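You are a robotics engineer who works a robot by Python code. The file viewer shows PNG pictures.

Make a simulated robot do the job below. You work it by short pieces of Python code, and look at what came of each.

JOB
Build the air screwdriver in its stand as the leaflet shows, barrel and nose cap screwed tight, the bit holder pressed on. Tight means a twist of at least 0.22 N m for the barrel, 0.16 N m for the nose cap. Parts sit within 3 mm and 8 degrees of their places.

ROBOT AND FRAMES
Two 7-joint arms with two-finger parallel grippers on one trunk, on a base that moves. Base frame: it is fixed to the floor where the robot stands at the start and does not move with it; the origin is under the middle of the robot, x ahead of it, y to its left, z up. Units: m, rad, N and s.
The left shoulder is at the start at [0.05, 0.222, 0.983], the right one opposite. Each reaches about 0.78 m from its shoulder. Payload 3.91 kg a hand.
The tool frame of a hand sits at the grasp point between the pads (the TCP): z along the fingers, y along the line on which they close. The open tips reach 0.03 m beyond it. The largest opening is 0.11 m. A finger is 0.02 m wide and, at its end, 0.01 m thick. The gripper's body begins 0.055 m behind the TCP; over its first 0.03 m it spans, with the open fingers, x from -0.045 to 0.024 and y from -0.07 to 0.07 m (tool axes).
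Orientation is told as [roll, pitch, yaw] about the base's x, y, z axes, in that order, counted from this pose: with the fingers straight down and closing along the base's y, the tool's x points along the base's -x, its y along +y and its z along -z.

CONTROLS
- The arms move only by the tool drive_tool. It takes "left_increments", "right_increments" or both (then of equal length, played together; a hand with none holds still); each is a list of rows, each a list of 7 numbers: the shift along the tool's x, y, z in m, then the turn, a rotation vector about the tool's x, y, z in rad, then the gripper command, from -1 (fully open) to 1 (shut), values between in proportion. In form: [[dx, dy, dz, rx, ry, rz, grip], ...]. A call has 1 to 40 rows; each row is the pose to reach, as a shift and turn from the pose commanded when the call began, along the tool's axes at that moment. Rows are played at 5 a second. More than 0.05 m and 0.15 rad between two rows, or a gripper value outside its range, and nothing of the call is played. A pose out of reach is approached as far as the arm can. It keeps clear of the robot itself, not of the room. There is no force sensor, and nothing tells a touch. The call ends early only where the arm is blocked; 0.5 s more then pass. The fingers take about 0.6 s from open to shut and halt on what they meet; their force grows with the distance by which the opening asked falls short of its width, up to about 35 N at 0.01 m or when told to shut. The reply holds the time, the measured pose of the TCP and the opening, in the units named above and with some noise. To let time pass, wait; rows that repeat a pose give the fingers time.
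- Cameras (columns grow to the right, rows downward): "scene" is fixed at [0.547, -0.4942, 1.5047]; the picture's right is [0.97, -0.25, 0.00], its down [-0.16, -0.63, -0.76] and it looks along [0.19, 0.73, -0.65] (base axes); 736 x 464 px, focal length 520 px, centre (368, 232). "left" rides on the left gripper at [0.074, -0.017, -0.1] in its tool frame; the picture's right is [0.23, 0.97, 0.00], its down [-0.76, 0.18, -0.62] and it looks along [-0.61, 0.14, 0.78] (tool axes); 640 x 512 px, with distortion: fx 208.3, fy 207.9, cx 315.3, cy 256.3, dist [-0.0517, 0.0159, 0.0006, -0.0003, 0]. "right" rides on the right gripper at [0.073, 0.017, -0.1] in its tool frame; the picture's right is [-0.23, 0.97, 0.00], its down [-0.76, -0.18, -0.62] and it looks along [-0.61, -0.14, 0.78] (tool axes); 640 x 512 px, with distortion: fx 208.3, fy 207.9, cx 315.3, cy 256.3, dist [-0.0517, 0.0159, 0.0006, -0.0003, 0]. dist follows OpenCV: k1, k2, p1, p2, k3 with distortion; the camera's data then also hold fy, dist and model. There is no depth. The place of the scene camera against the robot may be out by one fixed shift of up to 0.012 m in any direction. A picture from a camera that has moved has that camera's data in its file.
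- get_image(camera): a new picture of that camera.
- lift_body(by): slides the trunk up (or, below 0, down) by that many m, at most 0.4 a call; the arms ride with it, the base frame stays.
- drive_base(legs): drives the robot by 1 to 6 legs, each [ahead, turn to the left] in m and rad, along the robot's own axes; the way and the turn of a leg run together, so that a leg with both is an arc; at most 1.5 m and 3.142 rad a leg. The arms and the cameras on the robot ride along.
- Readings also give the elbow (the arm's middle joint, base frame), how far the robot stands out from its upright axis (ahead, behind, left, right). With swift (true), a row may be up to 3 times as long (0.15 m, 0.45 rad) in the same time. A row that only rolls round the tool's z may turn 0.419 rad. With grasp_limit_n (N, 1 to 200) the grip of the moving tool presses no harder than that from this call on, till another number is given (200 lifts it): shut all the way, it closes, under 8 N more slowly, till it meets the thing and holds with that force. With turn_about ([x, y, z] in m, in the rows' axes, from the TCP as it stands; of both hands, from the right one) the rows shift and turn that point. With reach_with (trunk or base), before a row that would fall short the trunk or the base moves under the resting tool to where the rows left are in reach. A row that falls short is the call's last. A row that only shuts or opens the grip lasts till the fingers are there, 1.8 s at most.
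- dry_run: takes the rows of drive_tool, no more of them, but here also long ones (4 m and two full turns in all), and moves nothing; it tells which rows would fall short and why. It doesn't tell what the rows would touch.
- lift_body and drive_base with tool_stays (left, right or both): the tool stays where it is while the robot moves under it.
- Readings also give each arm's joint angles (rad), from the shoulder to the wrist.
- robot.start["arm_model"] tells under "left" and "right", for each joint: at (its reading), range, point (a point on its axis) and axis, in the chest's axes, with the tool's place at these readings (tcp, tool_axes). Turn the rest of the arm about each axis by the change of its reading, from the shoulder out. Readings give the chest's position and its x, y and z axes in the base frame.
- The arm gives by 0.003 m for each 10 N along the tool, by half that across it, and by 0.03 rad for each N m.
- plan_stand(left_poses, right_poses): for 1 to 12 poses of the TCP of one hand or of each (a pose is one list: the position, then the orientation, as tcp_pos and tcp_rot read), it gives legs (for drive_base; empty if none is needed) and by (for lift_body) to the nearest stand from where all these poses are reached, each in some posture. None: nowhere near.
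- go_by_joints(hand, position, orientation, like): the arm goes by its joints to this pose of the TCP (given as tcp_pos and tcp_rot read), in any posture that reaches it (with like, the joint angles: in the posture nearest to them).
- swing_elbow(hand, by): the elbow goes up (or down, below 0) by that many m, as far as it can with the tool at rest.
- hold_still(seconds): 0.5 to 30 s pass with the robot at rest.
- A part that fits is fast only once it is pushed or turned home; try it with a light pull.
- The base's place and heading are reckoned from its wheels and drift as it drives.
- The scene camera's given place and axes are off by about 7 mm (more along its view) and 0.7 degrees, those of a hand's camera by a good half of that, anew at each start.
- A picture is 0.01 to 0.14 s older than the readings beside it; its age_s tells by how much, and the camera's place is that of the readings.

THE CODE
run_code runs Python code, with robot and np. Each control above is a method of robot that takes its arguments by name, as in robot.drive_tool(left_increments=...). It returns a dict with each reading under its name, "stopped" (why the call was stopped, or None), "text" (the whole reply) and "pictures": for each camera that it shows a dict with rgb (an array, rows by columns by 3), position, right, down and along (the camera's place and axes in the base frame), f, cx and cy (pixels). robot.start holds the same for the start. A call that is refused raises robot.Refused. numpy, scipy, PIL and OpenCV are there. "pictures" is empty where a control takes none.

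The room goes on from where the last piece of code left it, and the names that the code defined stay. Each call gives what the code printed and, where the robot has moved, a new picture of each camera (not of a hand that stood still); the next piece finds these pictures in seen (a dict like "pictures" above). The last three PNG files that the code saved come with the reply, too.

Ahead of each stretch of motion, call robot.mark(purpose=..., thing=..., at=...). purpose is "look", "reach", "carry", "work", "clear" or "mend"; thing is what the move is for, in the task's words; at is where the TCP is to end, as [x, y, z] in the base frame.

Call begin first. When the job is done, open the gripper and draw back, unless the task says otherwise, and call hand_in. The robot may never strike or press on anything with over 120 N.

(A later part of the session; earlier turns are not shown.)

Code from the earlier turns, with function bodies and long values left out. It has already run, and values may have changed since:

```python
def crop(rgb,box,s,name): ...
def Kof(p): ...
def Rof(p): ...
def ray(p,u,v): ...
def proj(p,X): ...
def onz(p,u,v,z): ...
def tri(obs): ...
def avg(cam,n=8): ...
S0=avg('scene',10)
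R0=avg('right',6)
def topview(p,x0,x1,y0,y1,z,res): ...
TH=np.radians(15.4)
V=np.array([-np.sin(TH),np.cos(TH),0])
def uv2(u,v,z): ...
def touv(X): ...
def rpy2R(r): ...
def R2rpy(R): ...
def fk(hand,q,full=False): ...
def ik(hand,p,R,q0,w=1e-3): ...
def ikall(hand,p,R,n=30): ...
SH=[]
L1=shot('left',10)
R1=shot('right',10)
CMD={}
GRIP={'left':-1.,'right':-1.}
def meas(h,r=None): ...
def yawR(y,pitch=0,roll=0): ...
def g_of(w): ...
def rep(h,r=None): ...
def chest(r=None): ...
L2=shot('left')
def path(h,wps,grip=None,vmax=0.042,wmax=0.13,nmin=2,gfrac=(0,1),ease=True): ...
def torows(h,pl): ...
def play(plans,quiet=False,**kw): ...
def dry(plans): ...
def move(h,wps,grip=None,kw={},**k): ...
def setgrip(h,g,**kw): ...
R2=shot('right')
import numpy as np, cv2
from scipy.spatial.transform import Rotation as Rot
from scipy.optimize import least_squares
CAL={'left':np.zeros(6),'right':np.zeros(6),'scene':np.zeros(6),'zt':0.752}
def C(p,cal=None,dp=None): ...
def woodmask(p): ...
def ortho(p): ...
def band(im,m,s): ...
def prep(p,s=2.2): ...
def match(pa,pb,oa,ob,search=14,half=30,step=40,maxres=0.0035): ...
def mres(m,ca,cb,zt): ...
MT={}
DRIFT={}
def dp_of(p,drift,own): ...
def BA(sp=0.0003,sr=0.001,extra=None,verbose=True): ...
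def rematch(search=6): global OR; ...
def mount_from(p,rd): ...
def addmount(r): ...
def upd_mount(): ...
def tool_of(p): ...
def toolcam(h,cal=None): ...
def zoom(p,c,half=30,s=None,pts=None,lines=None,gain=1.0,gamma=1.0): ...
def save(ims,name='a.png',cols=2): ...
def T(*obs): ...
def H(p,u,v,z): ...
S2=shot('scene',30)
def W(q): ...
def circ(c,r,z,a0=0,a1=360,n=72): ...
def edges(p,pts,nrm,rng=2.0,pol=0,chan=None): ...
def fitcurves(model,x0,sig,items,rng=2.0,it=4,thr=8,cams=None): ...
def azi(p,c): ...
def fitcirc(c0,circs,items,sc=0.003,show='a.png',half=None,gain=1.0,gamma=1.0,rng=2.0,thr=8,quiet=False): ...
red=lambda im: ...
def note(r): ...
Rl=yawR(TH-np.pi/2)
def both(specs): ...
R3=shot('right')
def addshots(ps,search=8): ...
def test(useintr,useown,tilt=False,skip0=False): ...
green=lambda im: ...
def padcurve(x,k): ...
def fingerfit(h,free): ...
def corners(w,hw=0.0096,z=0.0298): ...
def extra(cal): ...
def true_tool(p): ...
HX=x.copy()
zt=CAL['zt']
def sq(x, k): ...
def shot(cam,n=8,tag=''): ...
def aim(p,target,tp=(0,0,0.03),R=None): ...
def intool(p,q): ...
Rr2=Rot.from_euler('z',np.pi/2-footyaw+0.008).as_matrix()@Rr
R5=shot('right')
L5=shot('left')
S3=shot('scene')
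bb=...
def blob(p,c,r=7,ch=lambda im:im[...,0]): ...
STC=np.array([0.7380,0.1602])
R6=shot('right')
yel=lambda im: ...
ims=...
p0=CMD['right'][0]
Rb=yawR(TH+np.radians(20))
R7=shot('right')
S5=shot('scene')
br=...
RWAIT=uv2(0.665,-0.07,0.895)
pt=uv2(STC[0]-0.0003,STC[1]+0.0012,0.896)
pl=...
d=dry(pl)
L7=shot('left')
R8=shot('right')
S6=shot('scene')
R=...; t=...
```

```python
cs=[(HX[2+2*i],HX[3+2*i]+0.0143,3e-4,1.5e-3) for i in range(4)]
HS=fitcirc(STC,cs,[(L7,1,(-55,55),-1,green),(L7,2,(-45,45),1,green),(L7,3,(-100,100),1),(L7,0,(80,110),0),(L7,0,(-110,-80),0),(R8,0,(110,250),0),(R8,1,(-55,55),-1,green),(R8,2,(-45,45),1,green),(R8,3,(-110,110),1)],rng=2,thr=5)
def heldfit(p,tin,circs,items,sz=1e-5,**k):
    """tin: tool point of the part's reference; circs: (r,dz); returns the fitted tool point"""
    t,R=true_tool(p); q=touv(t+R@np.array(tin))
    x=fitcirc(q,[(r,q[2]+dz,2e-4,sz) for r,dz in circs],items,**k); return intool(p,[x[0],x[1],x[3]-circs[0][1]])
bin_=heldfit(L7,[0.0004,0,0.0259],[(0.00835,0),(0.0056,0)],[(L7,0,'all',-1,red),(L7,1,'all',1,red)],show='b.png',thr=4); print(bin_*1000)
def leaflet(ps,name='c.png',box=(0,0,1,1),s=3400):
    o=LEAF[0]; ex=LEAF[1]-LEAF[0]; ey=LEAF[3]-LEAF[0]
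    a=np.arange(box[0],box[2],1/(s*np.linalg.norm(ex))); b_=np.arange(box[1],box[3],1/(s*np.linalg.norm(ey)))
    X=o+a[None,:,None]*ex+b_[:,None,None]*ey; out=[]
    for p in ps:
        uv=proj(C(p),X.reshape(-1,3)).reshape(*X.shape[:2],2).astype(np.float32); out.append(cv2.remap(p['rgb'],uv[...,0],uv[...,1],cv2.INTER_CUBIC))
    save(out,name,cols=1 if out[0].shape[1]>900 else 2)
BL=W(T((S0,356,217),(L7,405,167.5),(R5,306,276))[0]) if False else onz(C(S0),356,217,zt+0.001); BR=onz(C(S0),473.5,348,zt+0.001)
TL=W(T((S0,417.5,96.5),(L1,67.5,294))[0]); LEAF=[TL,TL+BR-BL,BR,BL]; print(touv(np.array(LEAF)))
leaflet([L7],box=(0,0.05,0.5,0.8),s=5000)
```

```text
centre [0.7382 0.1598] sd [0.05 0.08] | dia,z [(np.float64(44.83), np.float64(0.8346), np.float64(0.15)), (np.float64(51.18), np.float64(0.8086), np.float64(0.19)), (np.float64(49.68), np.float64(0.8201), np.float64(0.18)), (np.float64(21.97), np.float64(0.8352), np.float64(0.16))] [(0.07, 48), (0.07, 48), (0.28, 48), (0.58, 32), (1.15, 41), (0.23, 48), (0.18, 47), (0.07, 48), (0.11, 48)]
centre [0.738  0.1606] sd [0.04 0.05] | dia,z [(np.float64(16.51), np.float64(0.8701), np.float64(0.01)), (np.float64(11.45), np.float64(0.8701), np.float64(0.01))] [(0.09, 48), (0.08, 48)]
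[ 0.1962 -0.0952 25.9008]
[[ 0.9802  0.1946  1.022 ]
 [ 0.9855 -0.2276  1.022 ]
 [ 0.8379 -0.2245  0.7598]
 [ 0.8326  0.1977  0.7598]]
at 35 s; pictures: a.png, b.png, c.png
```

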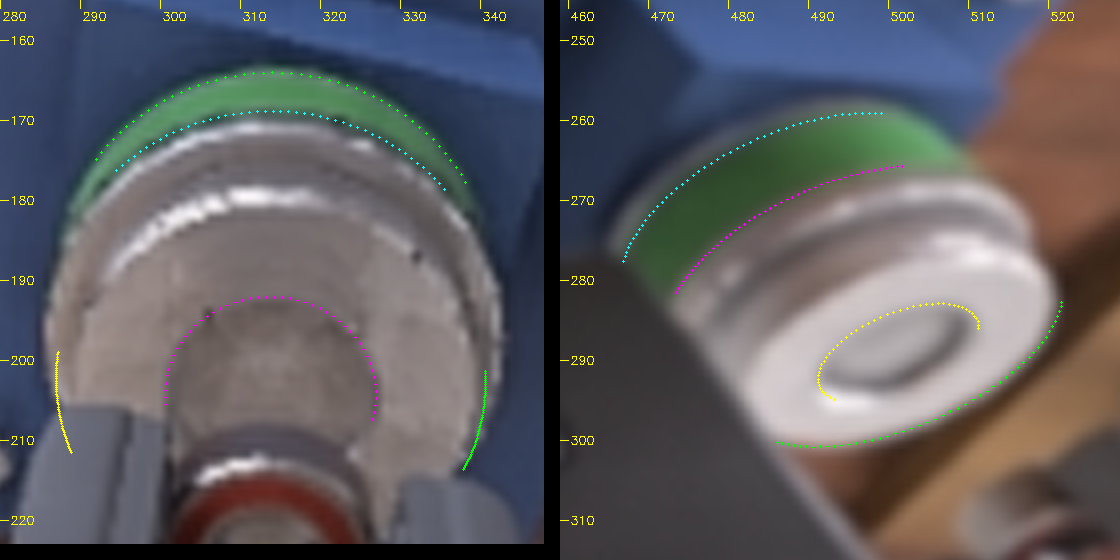

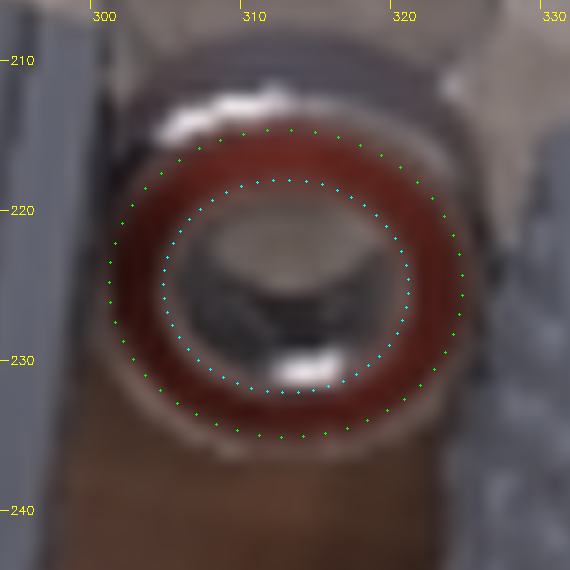

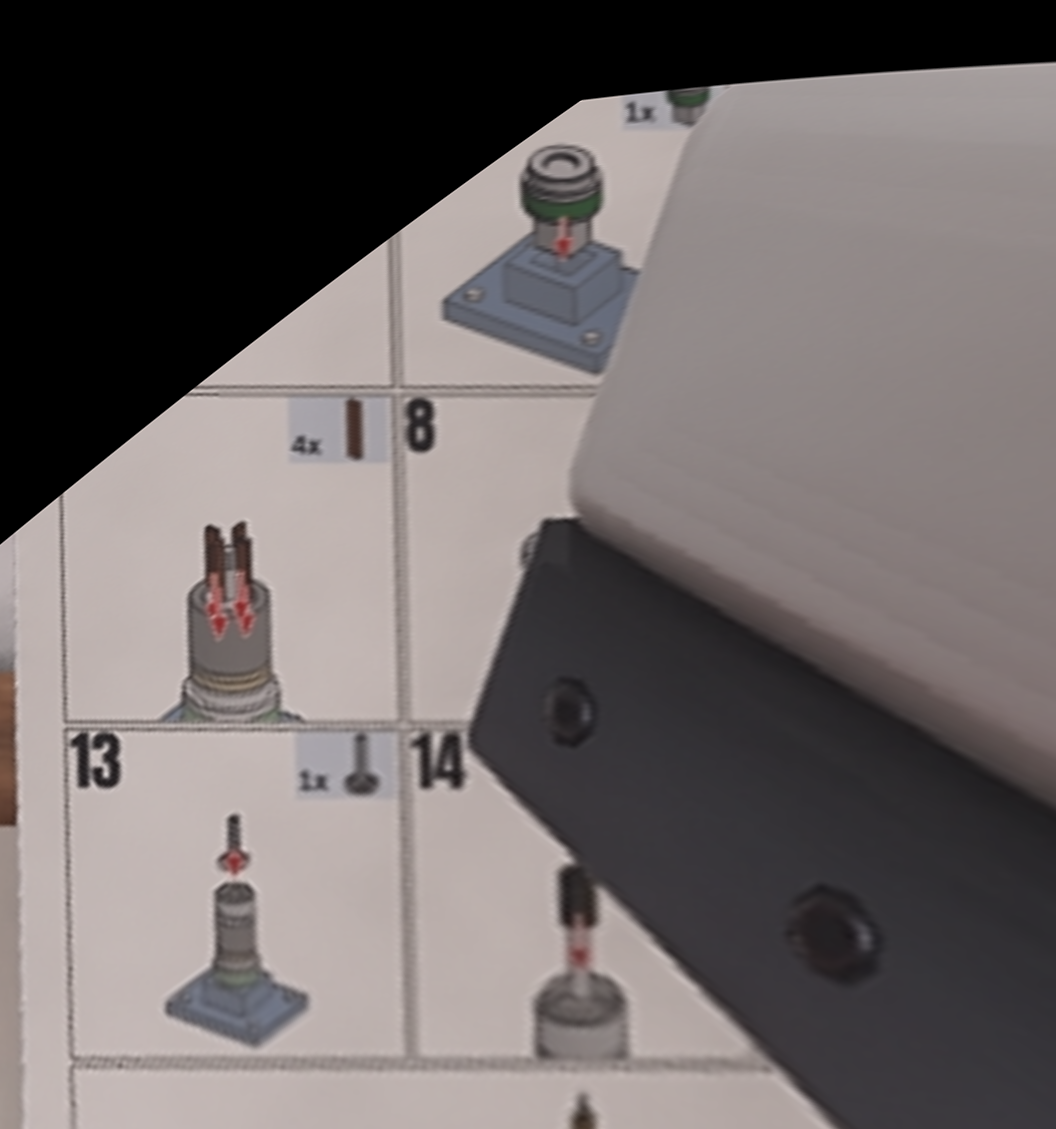

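```python
def lower(h,pt,R=None,v=0.009,clear=0.010,**kw):
    p0=CMD[h][0]; R=CMD[h][1] if R is None else R
    zmid=max(pt[2]+clear,min(p0[2]-0.003,p0[2]-0.45*(p0[2]-pt[2])))
    return move(h,[(np.r_[pt[:2],zmid],R),(pt,R)],vmax=v,**kw)
def look(h,n=8,ba=True):
    p=shot(h,n); addshots([p])
    locate(p); t,R=true_tool(p); print(h,'true',touv(t),R2rpy(R),'true-cmd',(touv(t-p['cmd'][0])*1000).round(1)); return p
def locate(p,sp=0.0006,sr=0.0012):
    keys=[k for k in MT if p['id'] in k]
    if not keys: print('no matches'); return
    cs={i:C(SH[i]) for k in keys for i in k}; sig=np.r_[[sp]*3,[sr]*3]
    def f(y):
        cs[p['id']]=C(p,None,dp_of(p,DRIFT,y*sig))
        return np.r_[np.concatenate([mres(MT[k],cs[k[0]],cs[k[1]],CAL['zt'])[0].ravel() for k in keys])*0.6,y]
    s=least_squares(f,np.zeros(6),loss='cauchy'); p['own']=s.x*sig; p['dp']=dp_of(p,DRIFT,p['own'])
AX=np.array([0.7382,0.1598]); ZH=0.835
pt=aim(L7,[*AX,0.8385],bin_)
robot.mark(purpose='carry',thing='bearing into the housing',at=pt.tolist())
lower('left',pt)
L8=look('left'); R9=shot('right'); R9['own']=R8['own']; R9['dp']=R8['dp']
t,R=true_tool(L8); print(touv(t+R@bin_))
save([zoom(L8,(315,215),40),zoom(R9,proj(C(R9),W([*STC,.84]))[0],25)])
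```

```text
left t 36.9 tcp [0.6686 0.3503 0.8664] uv [0.7376 0.1602 0.8664] rpy [0.0, -0.002, -1.303] w 0.0194 q [ 1.52  0.28 -1.63  1.62  1.52 -1.49 -0.24] stopped None ('meas-cmd mm', array([-0.1, -0.5,  2. ]))
left true [0.7389 0.1593 0.8661] [ 0.0008 -0.0038 -1.3057] true-cmd [ 1.  -1.3  1.7]
[0.7388 0.1594 0.8402]
at 37 s; pictures: scene, left, a.png
```

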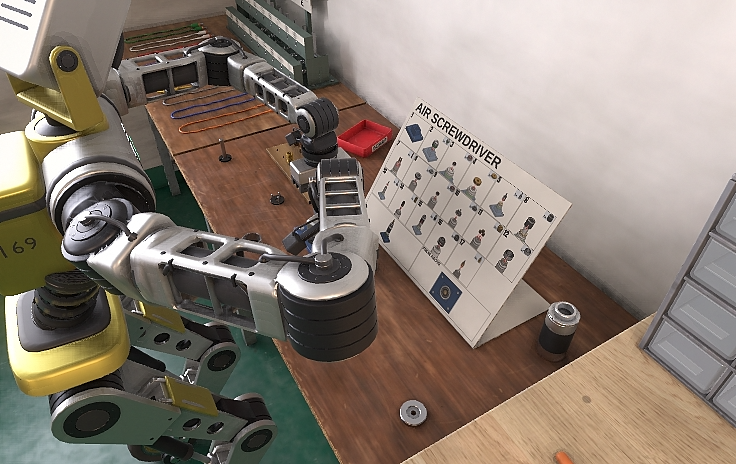

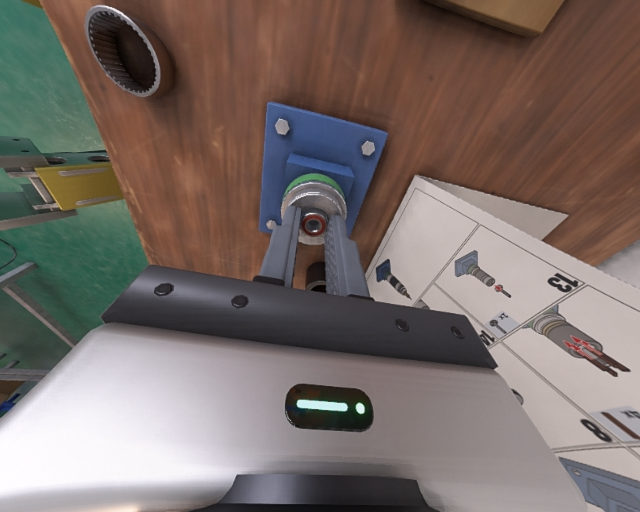

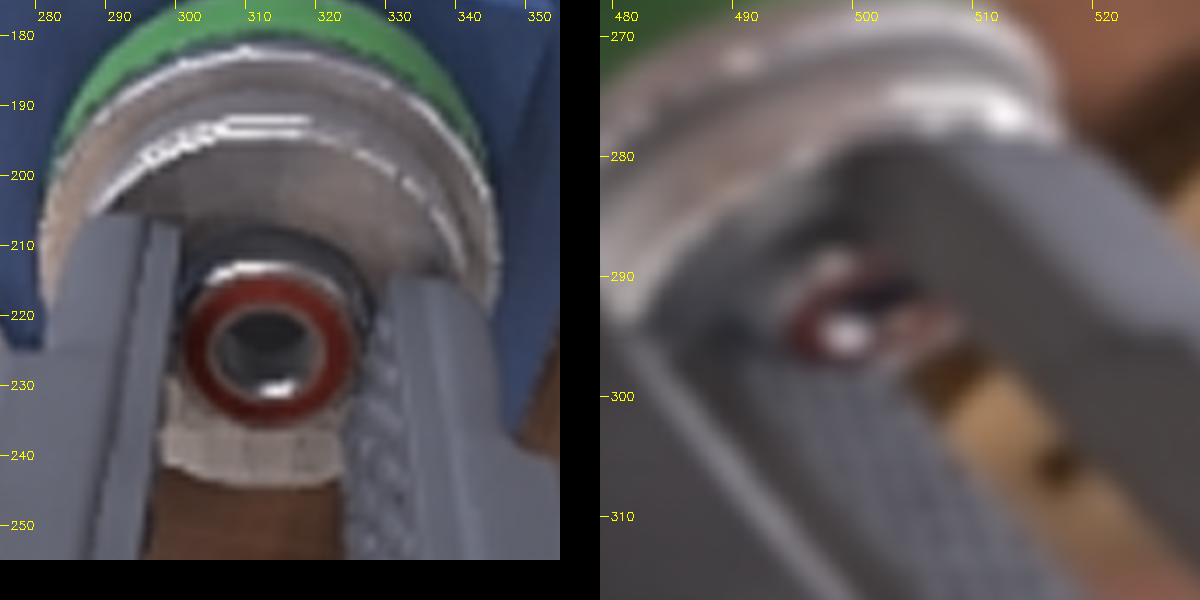

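```python
def release(h,w,dz=0.001):
    p0,R=CMD[h]; return play({h:[(p0+[0,0,dz],R,GRIP[h]),(p0+[0,0,dz],R,g_of(w))] if False else [(p0+[0,0,dz],R,g_of(w))]},quiet=True)
p0=CMD['left'][0]
robot.mark(purpose='clear',thing='bearing',at=(p0+[0,0,0.04]).tolist())
play({'left':[(p0+[0,0,0.001],Rl,g_of(0.028)),(p0+[0,0,0.002],Rl,g_of(0.028))]},quiet=True)
pt=uv2(0.8352,0.3725,0.888)
robot.mark(purpose='reach',thing='rotor',at=pt.tolist())
move('left',[(p0+[0,0,0.035],Rl),(uv2(0.775,0.28,0.915),Rl),(pt,Rl)],grip=g_of(0.044),gfrac=(0.2,0.8))
L9=look('left'); R10=shot('right'); addshots([R10]); locate(R10); S7=shot('scene')
x=fitcirc(AX,[(0.0083,0.839,2e-4,.003),(0.0057,0.839,2e-4,.003)],[(R10,0,'all',-1,red),(R10,1,'all',1,red)],sc=0.0004,show=None,thr=3)
save([zoom(L9,(318,215),45),zoom(R10,proj(C(R10),W([*STC,.835]))[0],25,lines=[proj(C(R10),circ(AX,0.0097,0.8385))]),zoom(S7,(325,210),20),zoom(L2,(212,140),30)])
```

```text
left t 39.7 tcp [0.7072 0.5817 0.8869] uv [0.8363 0.373  0.8869] rpy [-0.002, 0.003, -1.305] w 0.0442 q [ 1.53  0.68 -1.58  1.39  1.55 -1.53 -0.87] stopped None ('meas-cmd mm', array([ 0.9,  0.8, -1.1]))
left true [0.8363 0.3711 0.8874] [-0.002   0.0065 -1.3051] true-cmd [ 1.1 -1.4 -0.6]
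centre [0.7383 0.1597] sd [0.24 0.35] | dia,z [(np.float64(17.46), np.float64(0.8403), np.float64(0.26)), (np.float64(8.79), np.float64(0.8404), np.float64(0.28))] [(0.28, 48), (0.28, 48)]
at 40 s; pictures: scene, left, a.png
```

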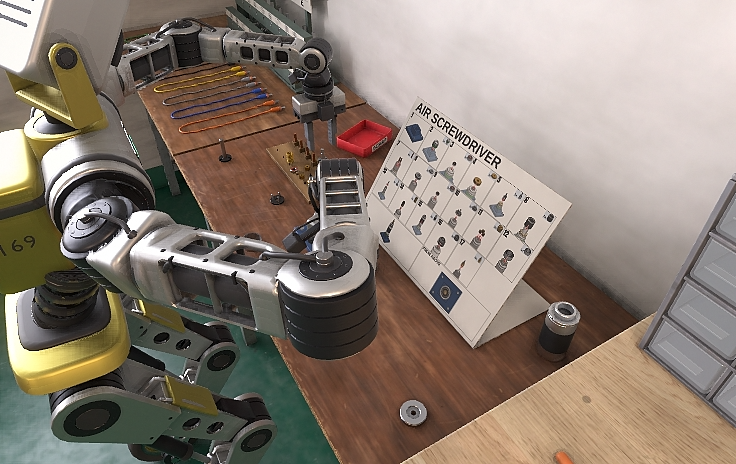

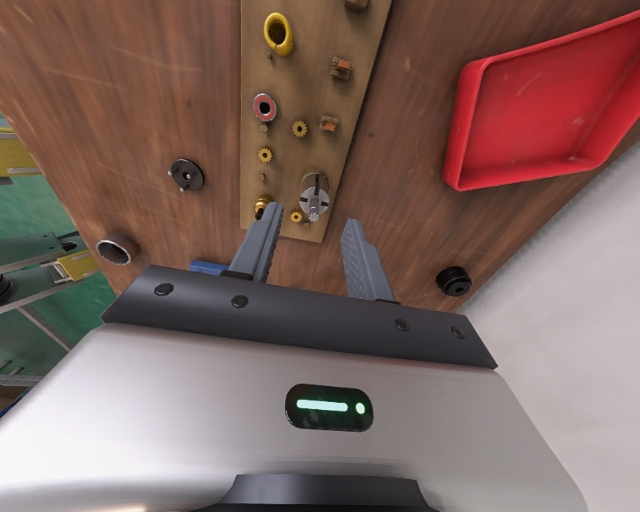

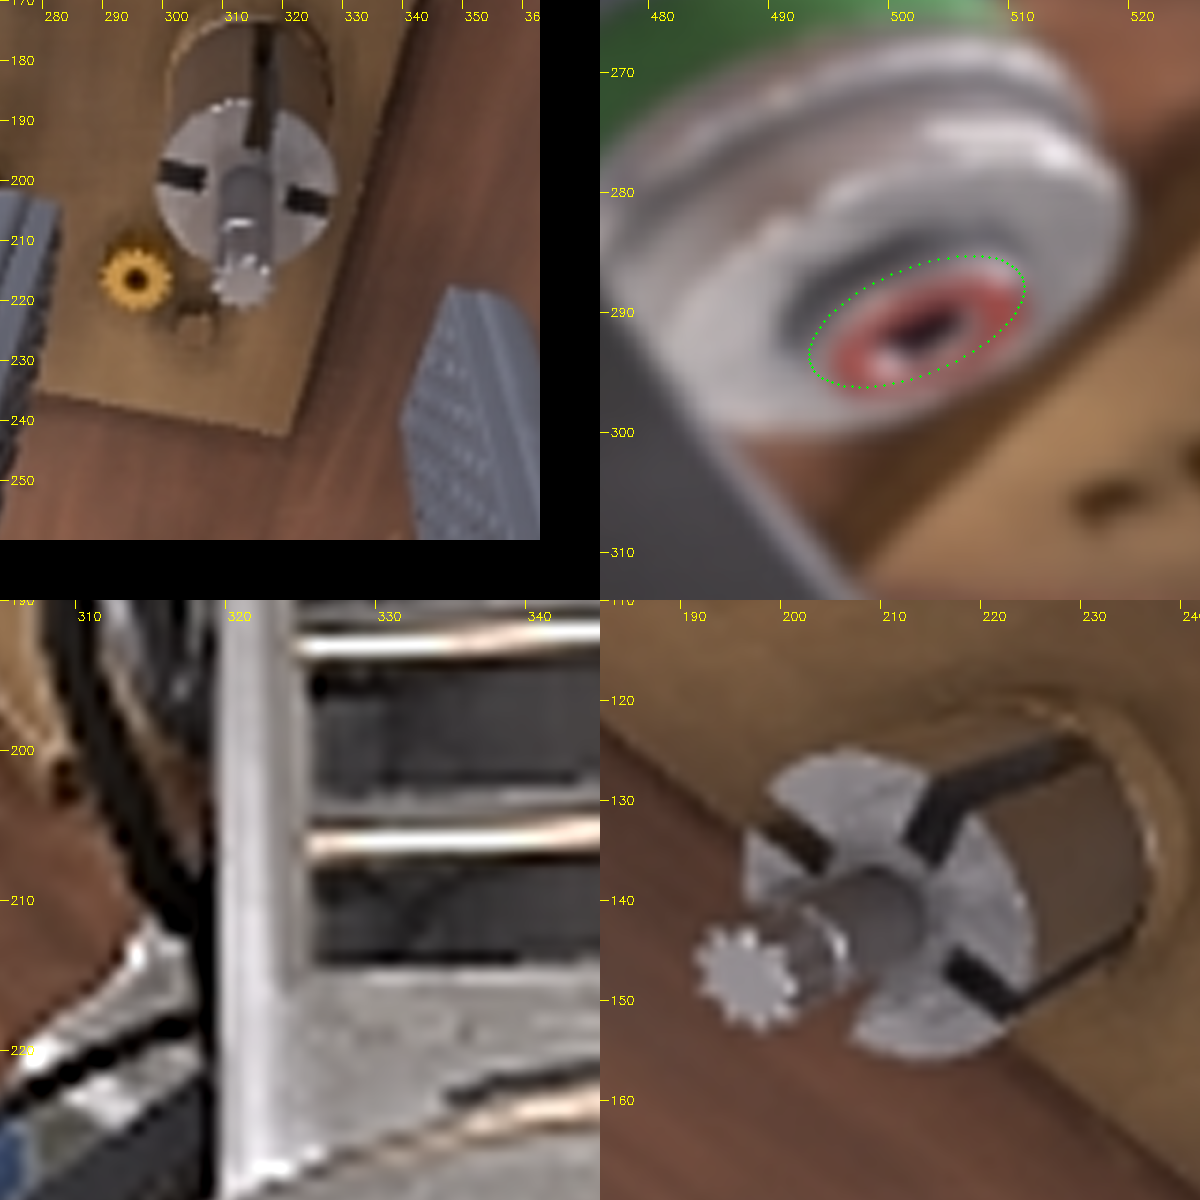

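```python
def zat(p,uvp,c,r,side=1):
    """height at which pixel uvp lies on the cylinder (centre c, radius r); side 1 near, -1 far"""
    o,d=ray(C(p),*uvp); o=touv(o); d=touv(d); e=o[:2]-np.array(c[:2]); a=d[:2]@d[:2]; b=2*e@d[:2]; cc=e@e-r*r
    t=(-b-side*np.sqrt(max(b*b-4*a*cc,0)))/(2*a); return o[2]+t*d[2]
print('bearing bottom in hand',0.8701-zat(L7,(313,208.5),[0.738,0.1606],0.0097),'on tray',zat(L5,(312,207.5),bb,0.0097))
print('pocket floor',zat(R3,(320,262),HX,0.0103,-1)-0.82,zat(R6,(320,261),AX,0.0103,-1)-0.835)
blue=lambda im: im[...,2]
RO=fitcirc([.8358,.371],[(0.0127,0.817,.002,.004),(0.004,0.846,.001,.004)],[(L9,0,(-130,130),-1,blue),(L2,0,(-130,130),-1,blue),(L9,1,(90,270),-1,blue),(L2,1,(90,270),-1,blue)],rng=3,thr=5)
def slot(x,k):
    a=x[0]+k[0]*np.pi/2; n=np.array([np.cos(a),np.sin(a)]); t=np.array([-n[1],n[0]]); s=np.linspace(0.0075,0.012,8)[:,None]
    q=x[2:4]+s*n+k[1]*x[1]*t; return W(np.c_[q,np.full(8,x[4])])
its=[(p,(k,s),0,blue) for p,ks in ((L9,(0,1,2)),(L2,(0,1,2))) for k in ks for s in(-1,1)]
SL,sd,rms=fitcurves(slot,[0,.0014,RO[0],RO[1],RO[3]],[.2,.0005,.0003,.0003,.0003],its,rng=1.5); print(np.degrees(SL[0]),SL[1:],sd,rms)
save([zoom(p,proj(C(p),W(SL[2:5]))[0],22,lines=[proj(C(p),slot(SL,(k,s))) for k in range(4) for s in(-1,1)]+[proj(C(p),circ(RO,RO[2],z)) for z in (0.7805,)]) for p in (L9,L2)]+[zoom(R8,(500,288),20),zoom(S0,(323,165),20)],'b.png')
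```

```text
bearing bottom in hand 0.006259238223680463 on tray 0.7702367756373769
pocket floor -0.004098650217675082 -0.005404425598370621
centre [0.8361 0.3705] sd [0.1  0.12] | dia,z [(np.float64(25.99), np.float64(0.8174), np.float64(0.32)), (np.float64(7.16), np.float64(0.8458), np.float64(0.6))] [(0.56, 45), (0.57, 39), (0.71, 48), (0.64, 48)]
-1.9933397267832313 [0.0019 0.8358 0.3702 0.8171] [0.0104 0.0001 0.0002 0.0002 0.0004] [(0.11, 8), (0.09, 8), (0.48, 8), (0.38, 8), (0.95, 8), (0.93, 8), (0.45, 4), (None, 0), (0.66, 8), (0.67, 8), (0.82, 8), (0.65, 8)]
at 40 s; pictures: a.png, b.png
```

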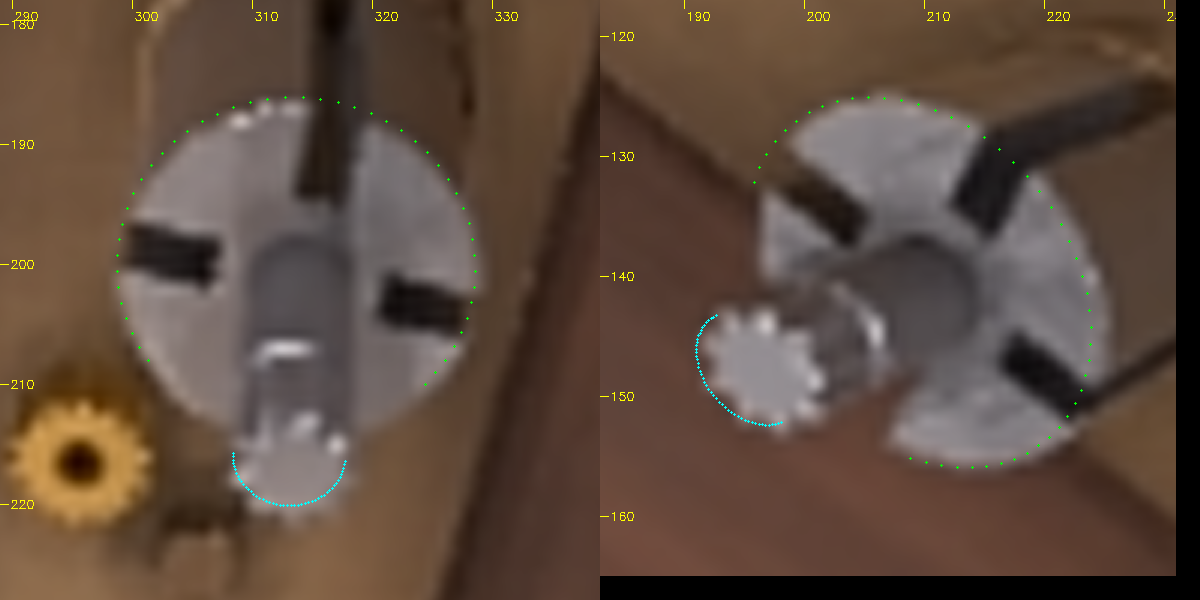

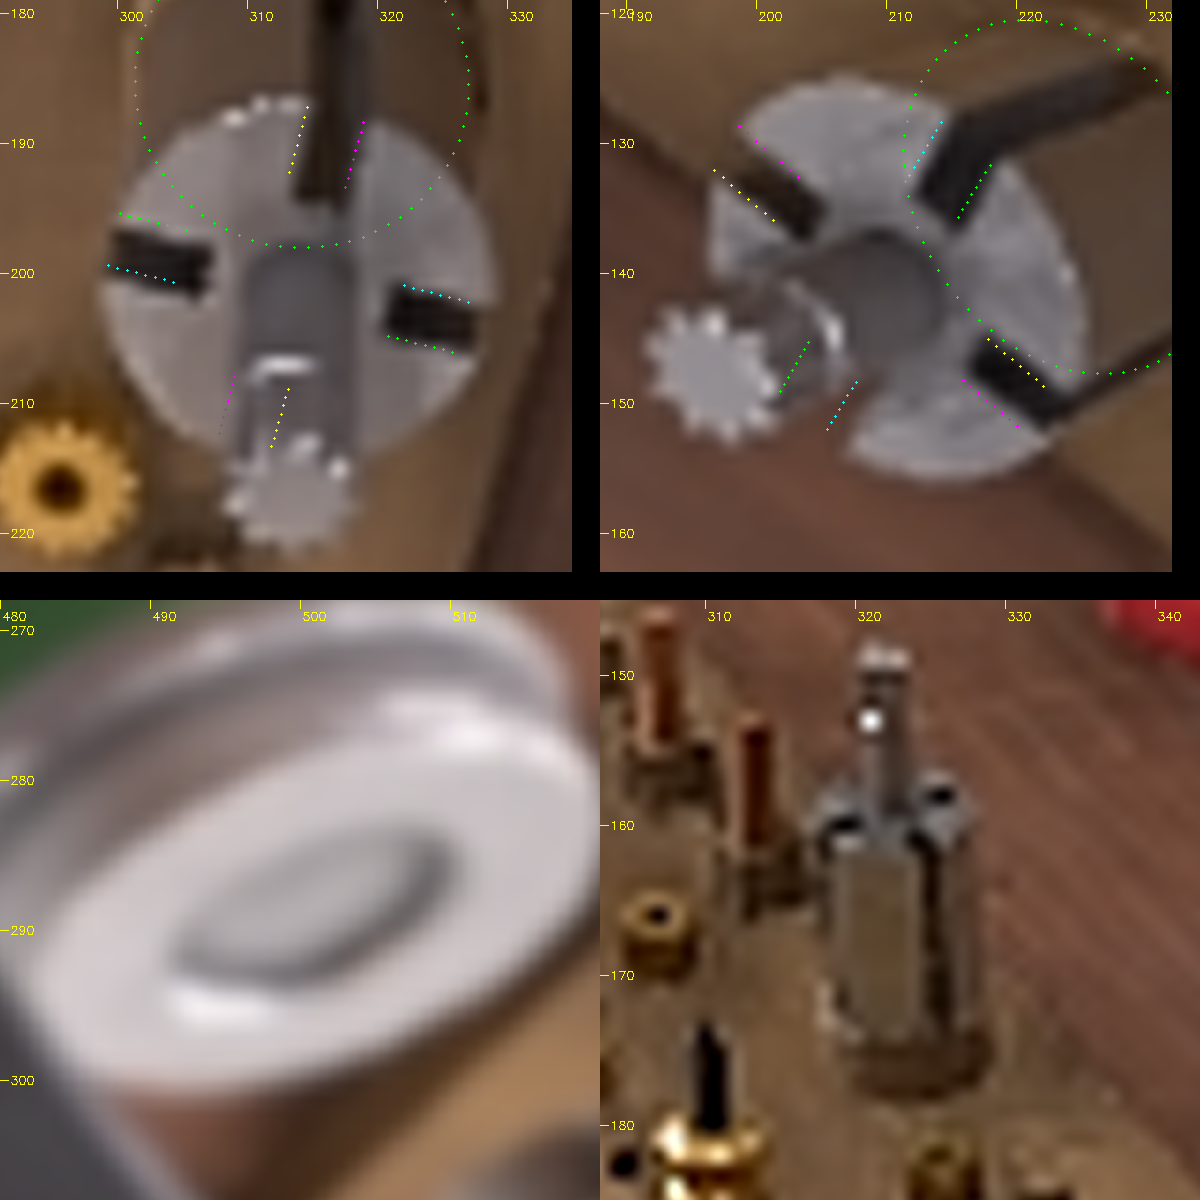

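```python
def samp(p,X):
    uv=proj(C(p),X).astype(np.float32); return cv2.remap(p['rgb'].astype(np.float32),uv[None,:,0],uv[None,:,1],cv2.INTER_CUBIC)[0]
def wallprof(p,c,r,z0,side,dzs,spread=15):
    a=azi(p,c)+(180 if side<0 else 0)
    return np.array([samp(p,circ(c,r,z0+dz,a-spread,a+spread,9)).mean() for dz in dzs])
dzs=np.arange(0.004,-0.0081,-0.0005)
print((dzs*1000).round(1))
for p,c,z0 in ((R8,AX,0.835),(R6,AX,0.8343),(R3,HX,0.82),(R2,HX,0.82),(S2,HX,0.82)): print(p['id'],wallprof(p,c,0.0102,z0,-1,dzs).round(0))
dzs=np.arange(0.002,-0.0101,-0.0005); print((dzs*1000).round(1))
print('near wall of seated bearing',wallprof(R10,AX,0.0097,0.8403,1,dzs).round(0))
print('held',wallprof(L7,[0.738,0.1606],0.0097,0.8701,1,dzs).round(0), 'bore',wallprof(L7,[0.738,0.1606],0.0043,0.8701,-1,dzs).round(0))
print('brass bore',wallprof(R8,touv(true_tool(R8)[0]+true_tool(R8)[1]@[0.0005,0,0.0215]),0.0044,0.8957-0.0215,-1,dzs).round(0))
x=fitcirc(AX,[(0.0222,0.835,3e-4,.002),(0.0256,0.8086,1e-4,.002),(0.0248,0.8201,1e-4,.002)],[(R10,0,(110,250),0),(R10,1,(-55,55),-1,green),(R10,2,(-45,45),1,green)],sc=0.0002,show=None)
```

```text
[ 4.   3.5  3.   2.5  2.   1.5  1.   0.5  0.  -0.5 -1.  -1.5 -2.  -2.5 -3.  -3.5 -4.  -4.5 -5.  -5.5 -6.  -6.5 -7.  -7.5 -8. ]
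22 [200. 202. 201. 199. 195. 189. 180. 167. 151. 133. 116. 105. 103. 110. 123. 137. 149. 159. 167. 172. 176. 177. 177. 176. 173.]
16 [215. 210. 203. 185. 165. 141. 124. 104.  92.  87.  91. 104. 117. 130. 136. 139. 139. 140. 141. 143. 145. 148. 151. 154. 157.]
9 [194. 196. 203. 212. 227. 237. 241. 233. 211. 185. 154. 134. 120. 120. 121. 124. 125. 125. 126. 126. 127. 129. 131. 133. 135.]
3 [216. 220. 223. 225. 225. 225. 222. 214. 203. 192. 180. 167. 158. 152. 149. 147. 147. 150. 154. 159. 162. 165. 168. 171. 175.]
8 [228. 239. 237. 218. 184. 145. 107.  78.  63.  65.  79.  99. 120. 135. 144. 149. 151. 154. 158. 163. 167. 171. 175. 179. 181.]
[  2.    1.5   1.    0.5   0.   -0.5  -1.   -1.5  -2.   -2.5  -3.   -3.5  -4.   -4.5  -5.   -5.5  -6.   -6.5  -7.   -7.5  -8.   -8.5  -9.   -9.5 -10. ]
near wall of seated bearing [ 95. 106. 115. 122. 125. 122. 114. 104.  92.  82.  73.  69.  69.  75.  86. 100. 115. 128. 137. 144. 148. 150. 152. 153. 155.]
held [ 97. 118. 141. 156. 153. 134. 110.  93.  84.  81.  79.  81.  83.  82.  81.  81.  82.  86.  91.  98. 104. 109. 112. 112. 111.] bore [ 88. 117. 140. 147. 133. 110.  85.  65.  49.  44.  47.  46.  43.  41.  40.  38.  44.  60.  78.  94. 102. 101.  99.  98.  96.]
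brass bore [118. 119. 119. 119. 116. 111. 104.  91.  78.  65.  54.  50.  52.  60.  72.  85.  93.  99. 104. 105. 105. 105. 104. 104. 104.]
centre [0.7384 0.1597] sd [0.17 0.2 ] | dia,z [(np.float64(41.46), np.float64(0.8357), np.float64(0.39)), (np.float64(51.18), np.float64(0.8085), np.float64(0.23)), (np.float64(49.6), np.float64(0.82), np.float64(0.21))] [(0.13, 48), (0.15, 36), (0.09, 47)]
at 40 s; pictures: none, as the robot has not moved
```

```python
pr=uv2(AX[0]-0.0003,AX[1]+0.0008,0.8403+0.0318+0.022)
pt=aim(L9,[0.8362,0.3706,0.797])
pl=both({'right':dict(wps=[(uv2(0.705,0.06,0.905),Rb),(pr,Rb)],vmax=0.032),'left':dict(wps=[(np.r_[pt[:2],0.865],Rl),(pt,Rl)],grip=g_of(0.04),vmax=0.02)})
d=dry(pl); print(len(pl['left']),d); assert 'every row' in d
robot.mark(purpose='carry',thing='brass end plate to the housing (right); left reaches the rotor',at=pr.tolist())
play(pl)
R11=look('right'); L10=look('left'); S8=shot('scene')
x=fitcirc(AX,[(0.0256,0.8086,1e-4,2e-4),(0.0248,0.8201,1e-4,2e-4)],[(R11,0,(-55,55),-1,green),(R11,1,(-45,45),1,green)],show=None)
pin=heldfit(R11,[0.0005,0,0.0215],[(0.02065,0)],[(R11,0,(110,250),-1,yel)],show=None,thr=4); print(pin*1000)
save([zoom(R11,(320,215),60,lines=[proj(C(R11),circ(AX,0.0256,0.8086,150,270)),proj(C(R11),circ(touv(true_tool(R11)[0]+true_tool(R11)[1]@pin),0.02065,true_tool(R11)[0][2]-0.0215))]),zoom(L10,(315,240),40),zoom(S8,(325,210),25)])
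```

```text
10 every row is in reach
right t 42.7 tcp [0.6689 0.3504 0.8953] uv [0.7379 0.1602 0.8953] rpy [0.002, 0.0, 0.621] w 0.0415 q [ 1.76  0.2  -1.84  1.58 -1.38  1.34 -2.14] stopped None ('meas-cmd mm', array([ 0.1, -0.4,  1.2]))
left t 42.7 tcp [0.7079 0.5795 0.8278] uv [0.8364 0.3707 0.8278] rpy [-0.001, 0.005, -1.305] w 0.0442 q [ 1.46  0.66 -1.64  1.36  1.51 -1.42 -0.87] stopped None ('meas-cmd mm', array([ 1.4, -0.8,  0.2]))
right true [0.7385 0.16   0.8947] [-0.0004 -0.0013  0.6207] true-cmd [ 0.6 -0.6  0.6]
left true [0.8357 0.3695 0.8283] [-0.0003  0.0067 -1.3056] true-cmd [ 0.6 -2.3  0.7]
centre [0.7385 0.1603] sd [0.1  0.12] | dia,z [(np.float64(51.28), np.float64(0.8086), np.float64(0.19)), (np.float64(49.59), np.float64(0.8201), np.float64(0.19))] [(0.15, 31), (0.08, 48)]
centre [0.7365 0.1596] sd [0.21 0.1 ] | dia,z [(np.float64(41.5), np.float64(0.8732), np.float64(0.01))] [(0.14, 48)]
[ 2.1199  0.2898 21.4978]
at 43 s; pictures: scene, right, left, a.png
```

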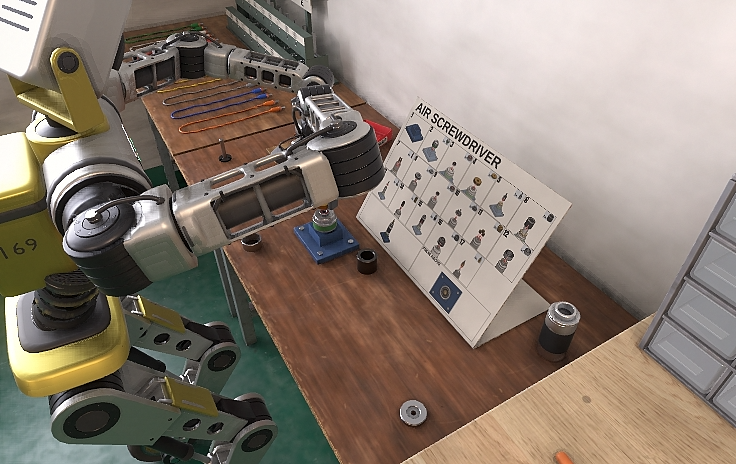

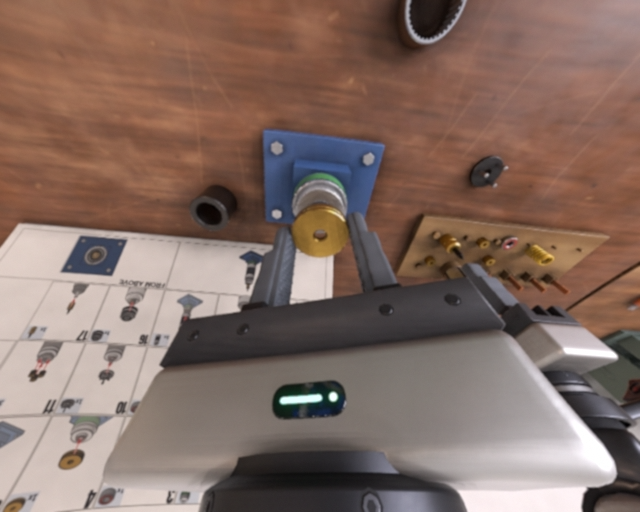

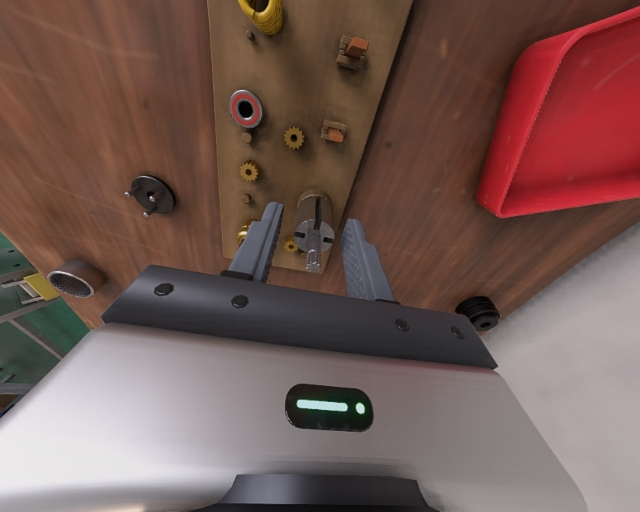

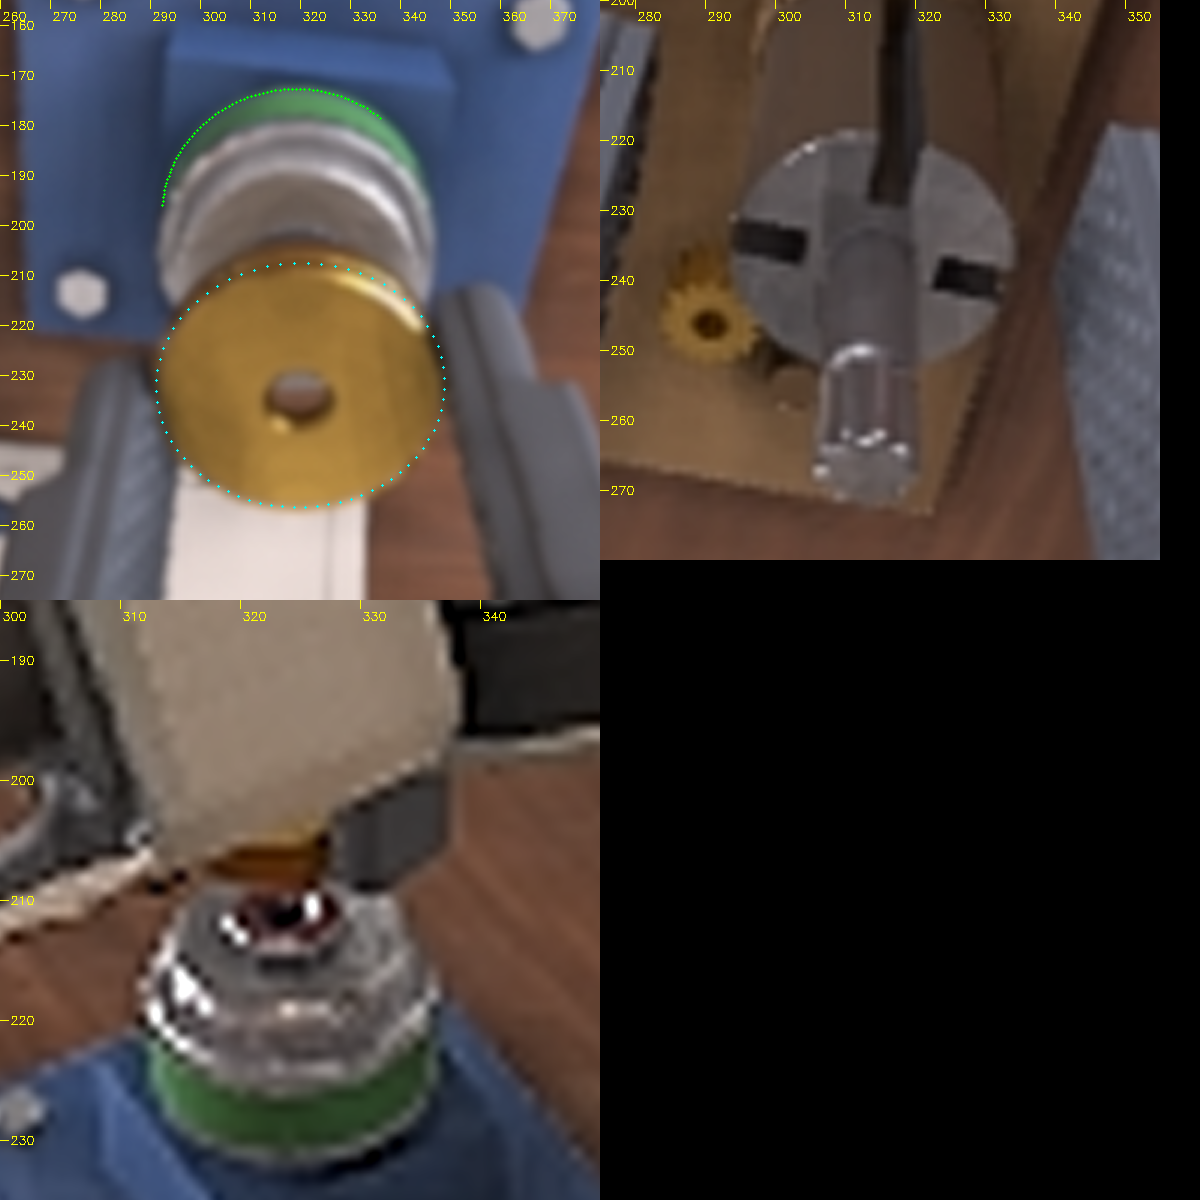

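```python
def tcirc(c,r,dz=0,a0=0,a1=360,n=48,tilt=0,tilt2=0):
    a=np.radians(np.linspace(a0,a1,n,endpoint=False)); q=np.stack([r*np.cos(a),r*np.sin(a),np.full(n,dz)],1)
    return Rot.from_rotvec([tilt2,tilt,0]).apply(q)+np.array(c)
tcR=toolcam('right')
for p in (R7,R8,R11):
    m=lambda x,k: tcirc(x[:3],x[3],0,100,260)
    for sz,sr in ((1e-6,.001),(.003,1e-6)):
        x,sd,rms=fitcurves(m,[.001,0,.0215,.02065],[.003,.003,sz,sr],[(p,0,-1,yel)],cams=[tcR],thr=4); print(p['id'],x*1000,sd*1000,rms)
def tview(p,z,half=0.03,res=0.0001,c=(0,0)):
    a=np.arange(-half,half,res); X=np.stack([*np.meshgrid(c[0]-a,c[1]+a,indexing='ij'),np.full((len(a),len(a)),z)],-1)
    uv=proj(toolcam(p['cam']),X.reshape(-1,3)).reshape(len(a),len(a),2).astype(np.float32); im=cv2.remap(p['rgb'],uv[...,0],uv[...,1],cv2.INTER_CUBIC)
    n=len(a)//2; cv2.line(im,(n,0),(n,2*n),(0,255,0),1); cv2.line(im,(0,n),(2*n,n),(0,255,0),1); return im
save([tview(p,0.0215) for p in (R7,R8,R11)],cols=3)
Lx=shot('left'); print(proj(C(L10),W([*AX,0.87])))
leaflet([R11],box=(0.3,0.05,1,0.8),s=4000)
```

```text
19 [ 0.7503 -0.7791 21.5    20.8454] [0.1962 0.0731 0.001  0.1414] [(0.11, 48)]
19 [ 1.3557 -0.6332 20.4658 20.65  ] [0.6969 0.1186 0.8169 0.001 ] [(0.13, 48)]
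22 [ 1.6383 -0.1108 21.5    20.76  ] [0.2013 0.0752 0.001  0.1442] [(0.16, 48)]
22 [ 1.8847 -0.0584 21.0437 20.65  ] [0.7119 0.1198 0.8426 0.001 ] [(0.15, 48)]
29 [ 1.8714  0.292  21.5    20.494 ] [0.2241 0.0842 0.001  0.1661] [(0.14, 48)]
29 [ 1.28    0.1706 22.4415 20.65  ] [0.7988 0.1183 0.9532 0.001 ] [(0.15, 48)]
[[176.05   413.7945]]
at 43 s; pictures: a.png, c.png
```

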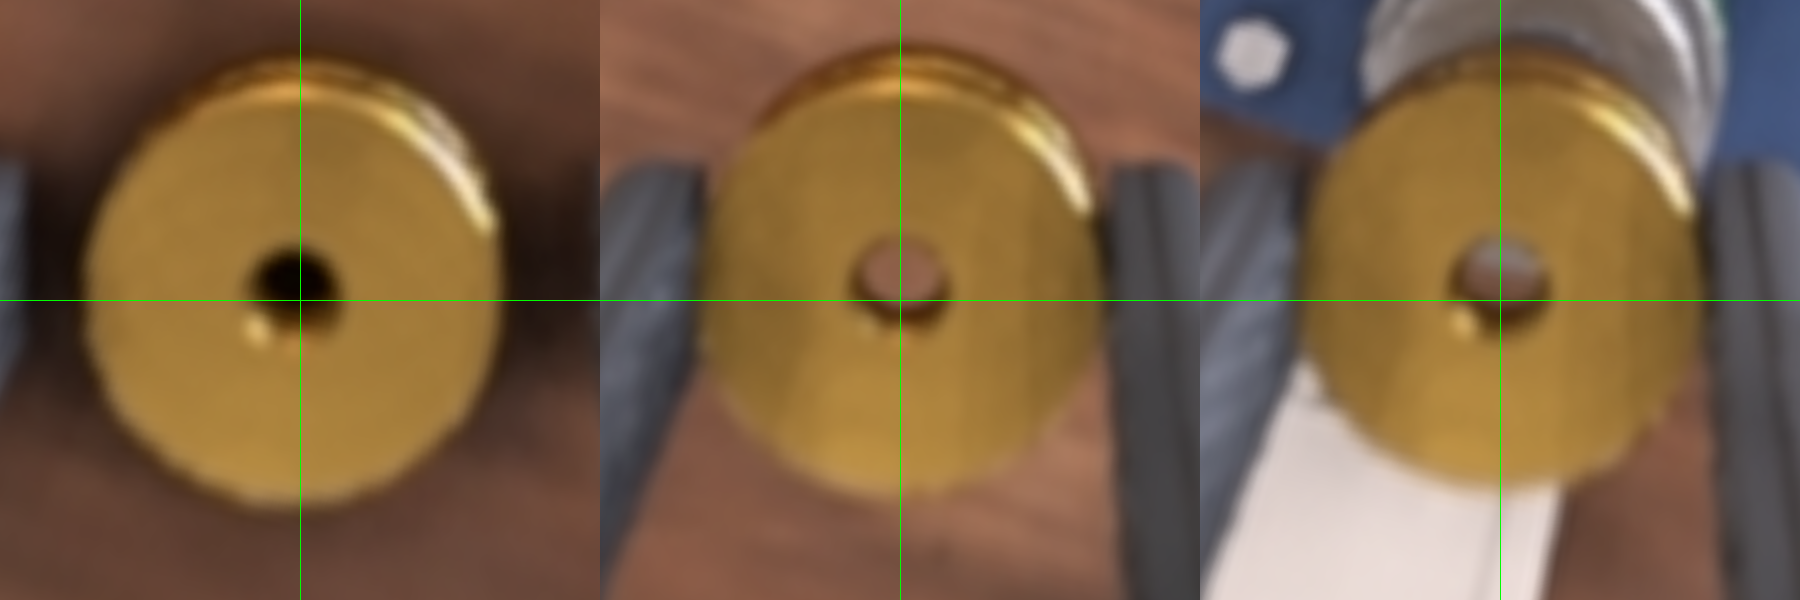

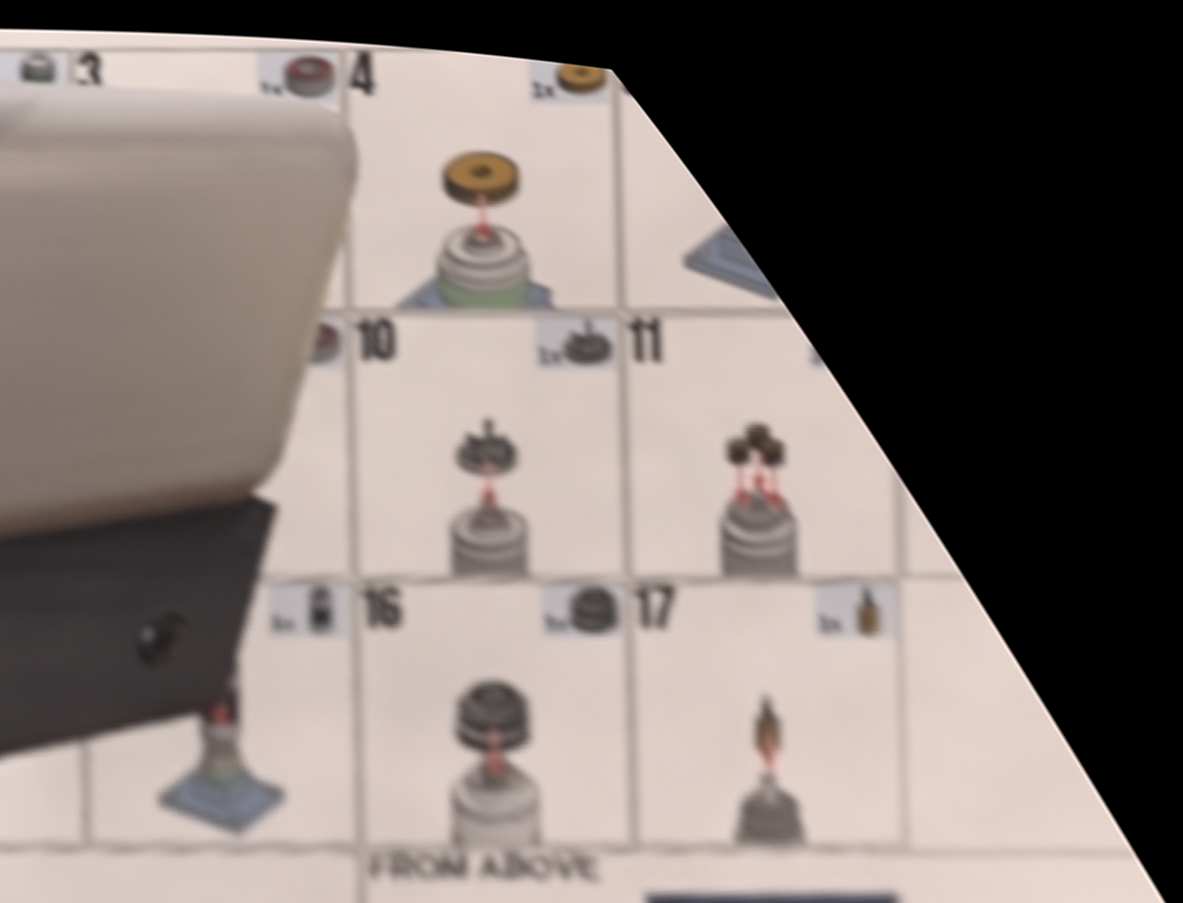

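```python
pin=np.array([0.0013,0.0,0.022])
pt=aim(R11,[0.7384,0.1601,0.8435],pin)
robot.mark(purpose='carry',thing='brass end plate onto the bearing',at=pt.tolist())
lower('right',pt,v=0.007)
R12=look('right'); t,R=true_tool(R12); print(touv(t+R@pin)); S9=shot('scene')
rin=intool(L10,[0.8362,0.3706,0.8174]); print('rotor in tool',rin*1000)
x=fitcirc([.8362,.3706],[(0.013,0.8174,.001,.003)],[(p,0,(-125,125),-1,blue) for p in (L10,L9)],show=None,thr=5); print(intool(L10,[x[0],x[1],x[3]])*1000)
save([zoom(R12,(320,215),50),zoom(S9,(325,215),20),tview(L10,0.0108,0.02,0.00007)])
```

```text
right t 44.3 tcp [0.6697 0.3523 0.8671] uv [0.7392 0.1618 0.8671] rpy [0.002, 0.0, 0.621] w 0.0415 q [ 1.73  0.18 -1.88  1.57 -1.41  1.29 -2.14] stopped None ('meas-cmd mm', array([0.1, 0.7, 2.2]))
right true [0.739  0.1599 0.8673] [-0.0001 -0.0009  0.6203] true-cmd [ 0.  -1.3  2.3]
[0.7378 0.1594 0.8453]
rotor in tool [ 1.0642  0.4674 10.8706]
centre [0.8363 0.3696] sd [0.09 0.37] | dia,z [(np.float64(26.38), np.float64(0.8171), np.float64(0.65))] [(0.23, 43), (0.22, 45)]
[ 0.0831  0.6152 11.1925]
at 44 s; pictures: scene, right, left, a.png
```

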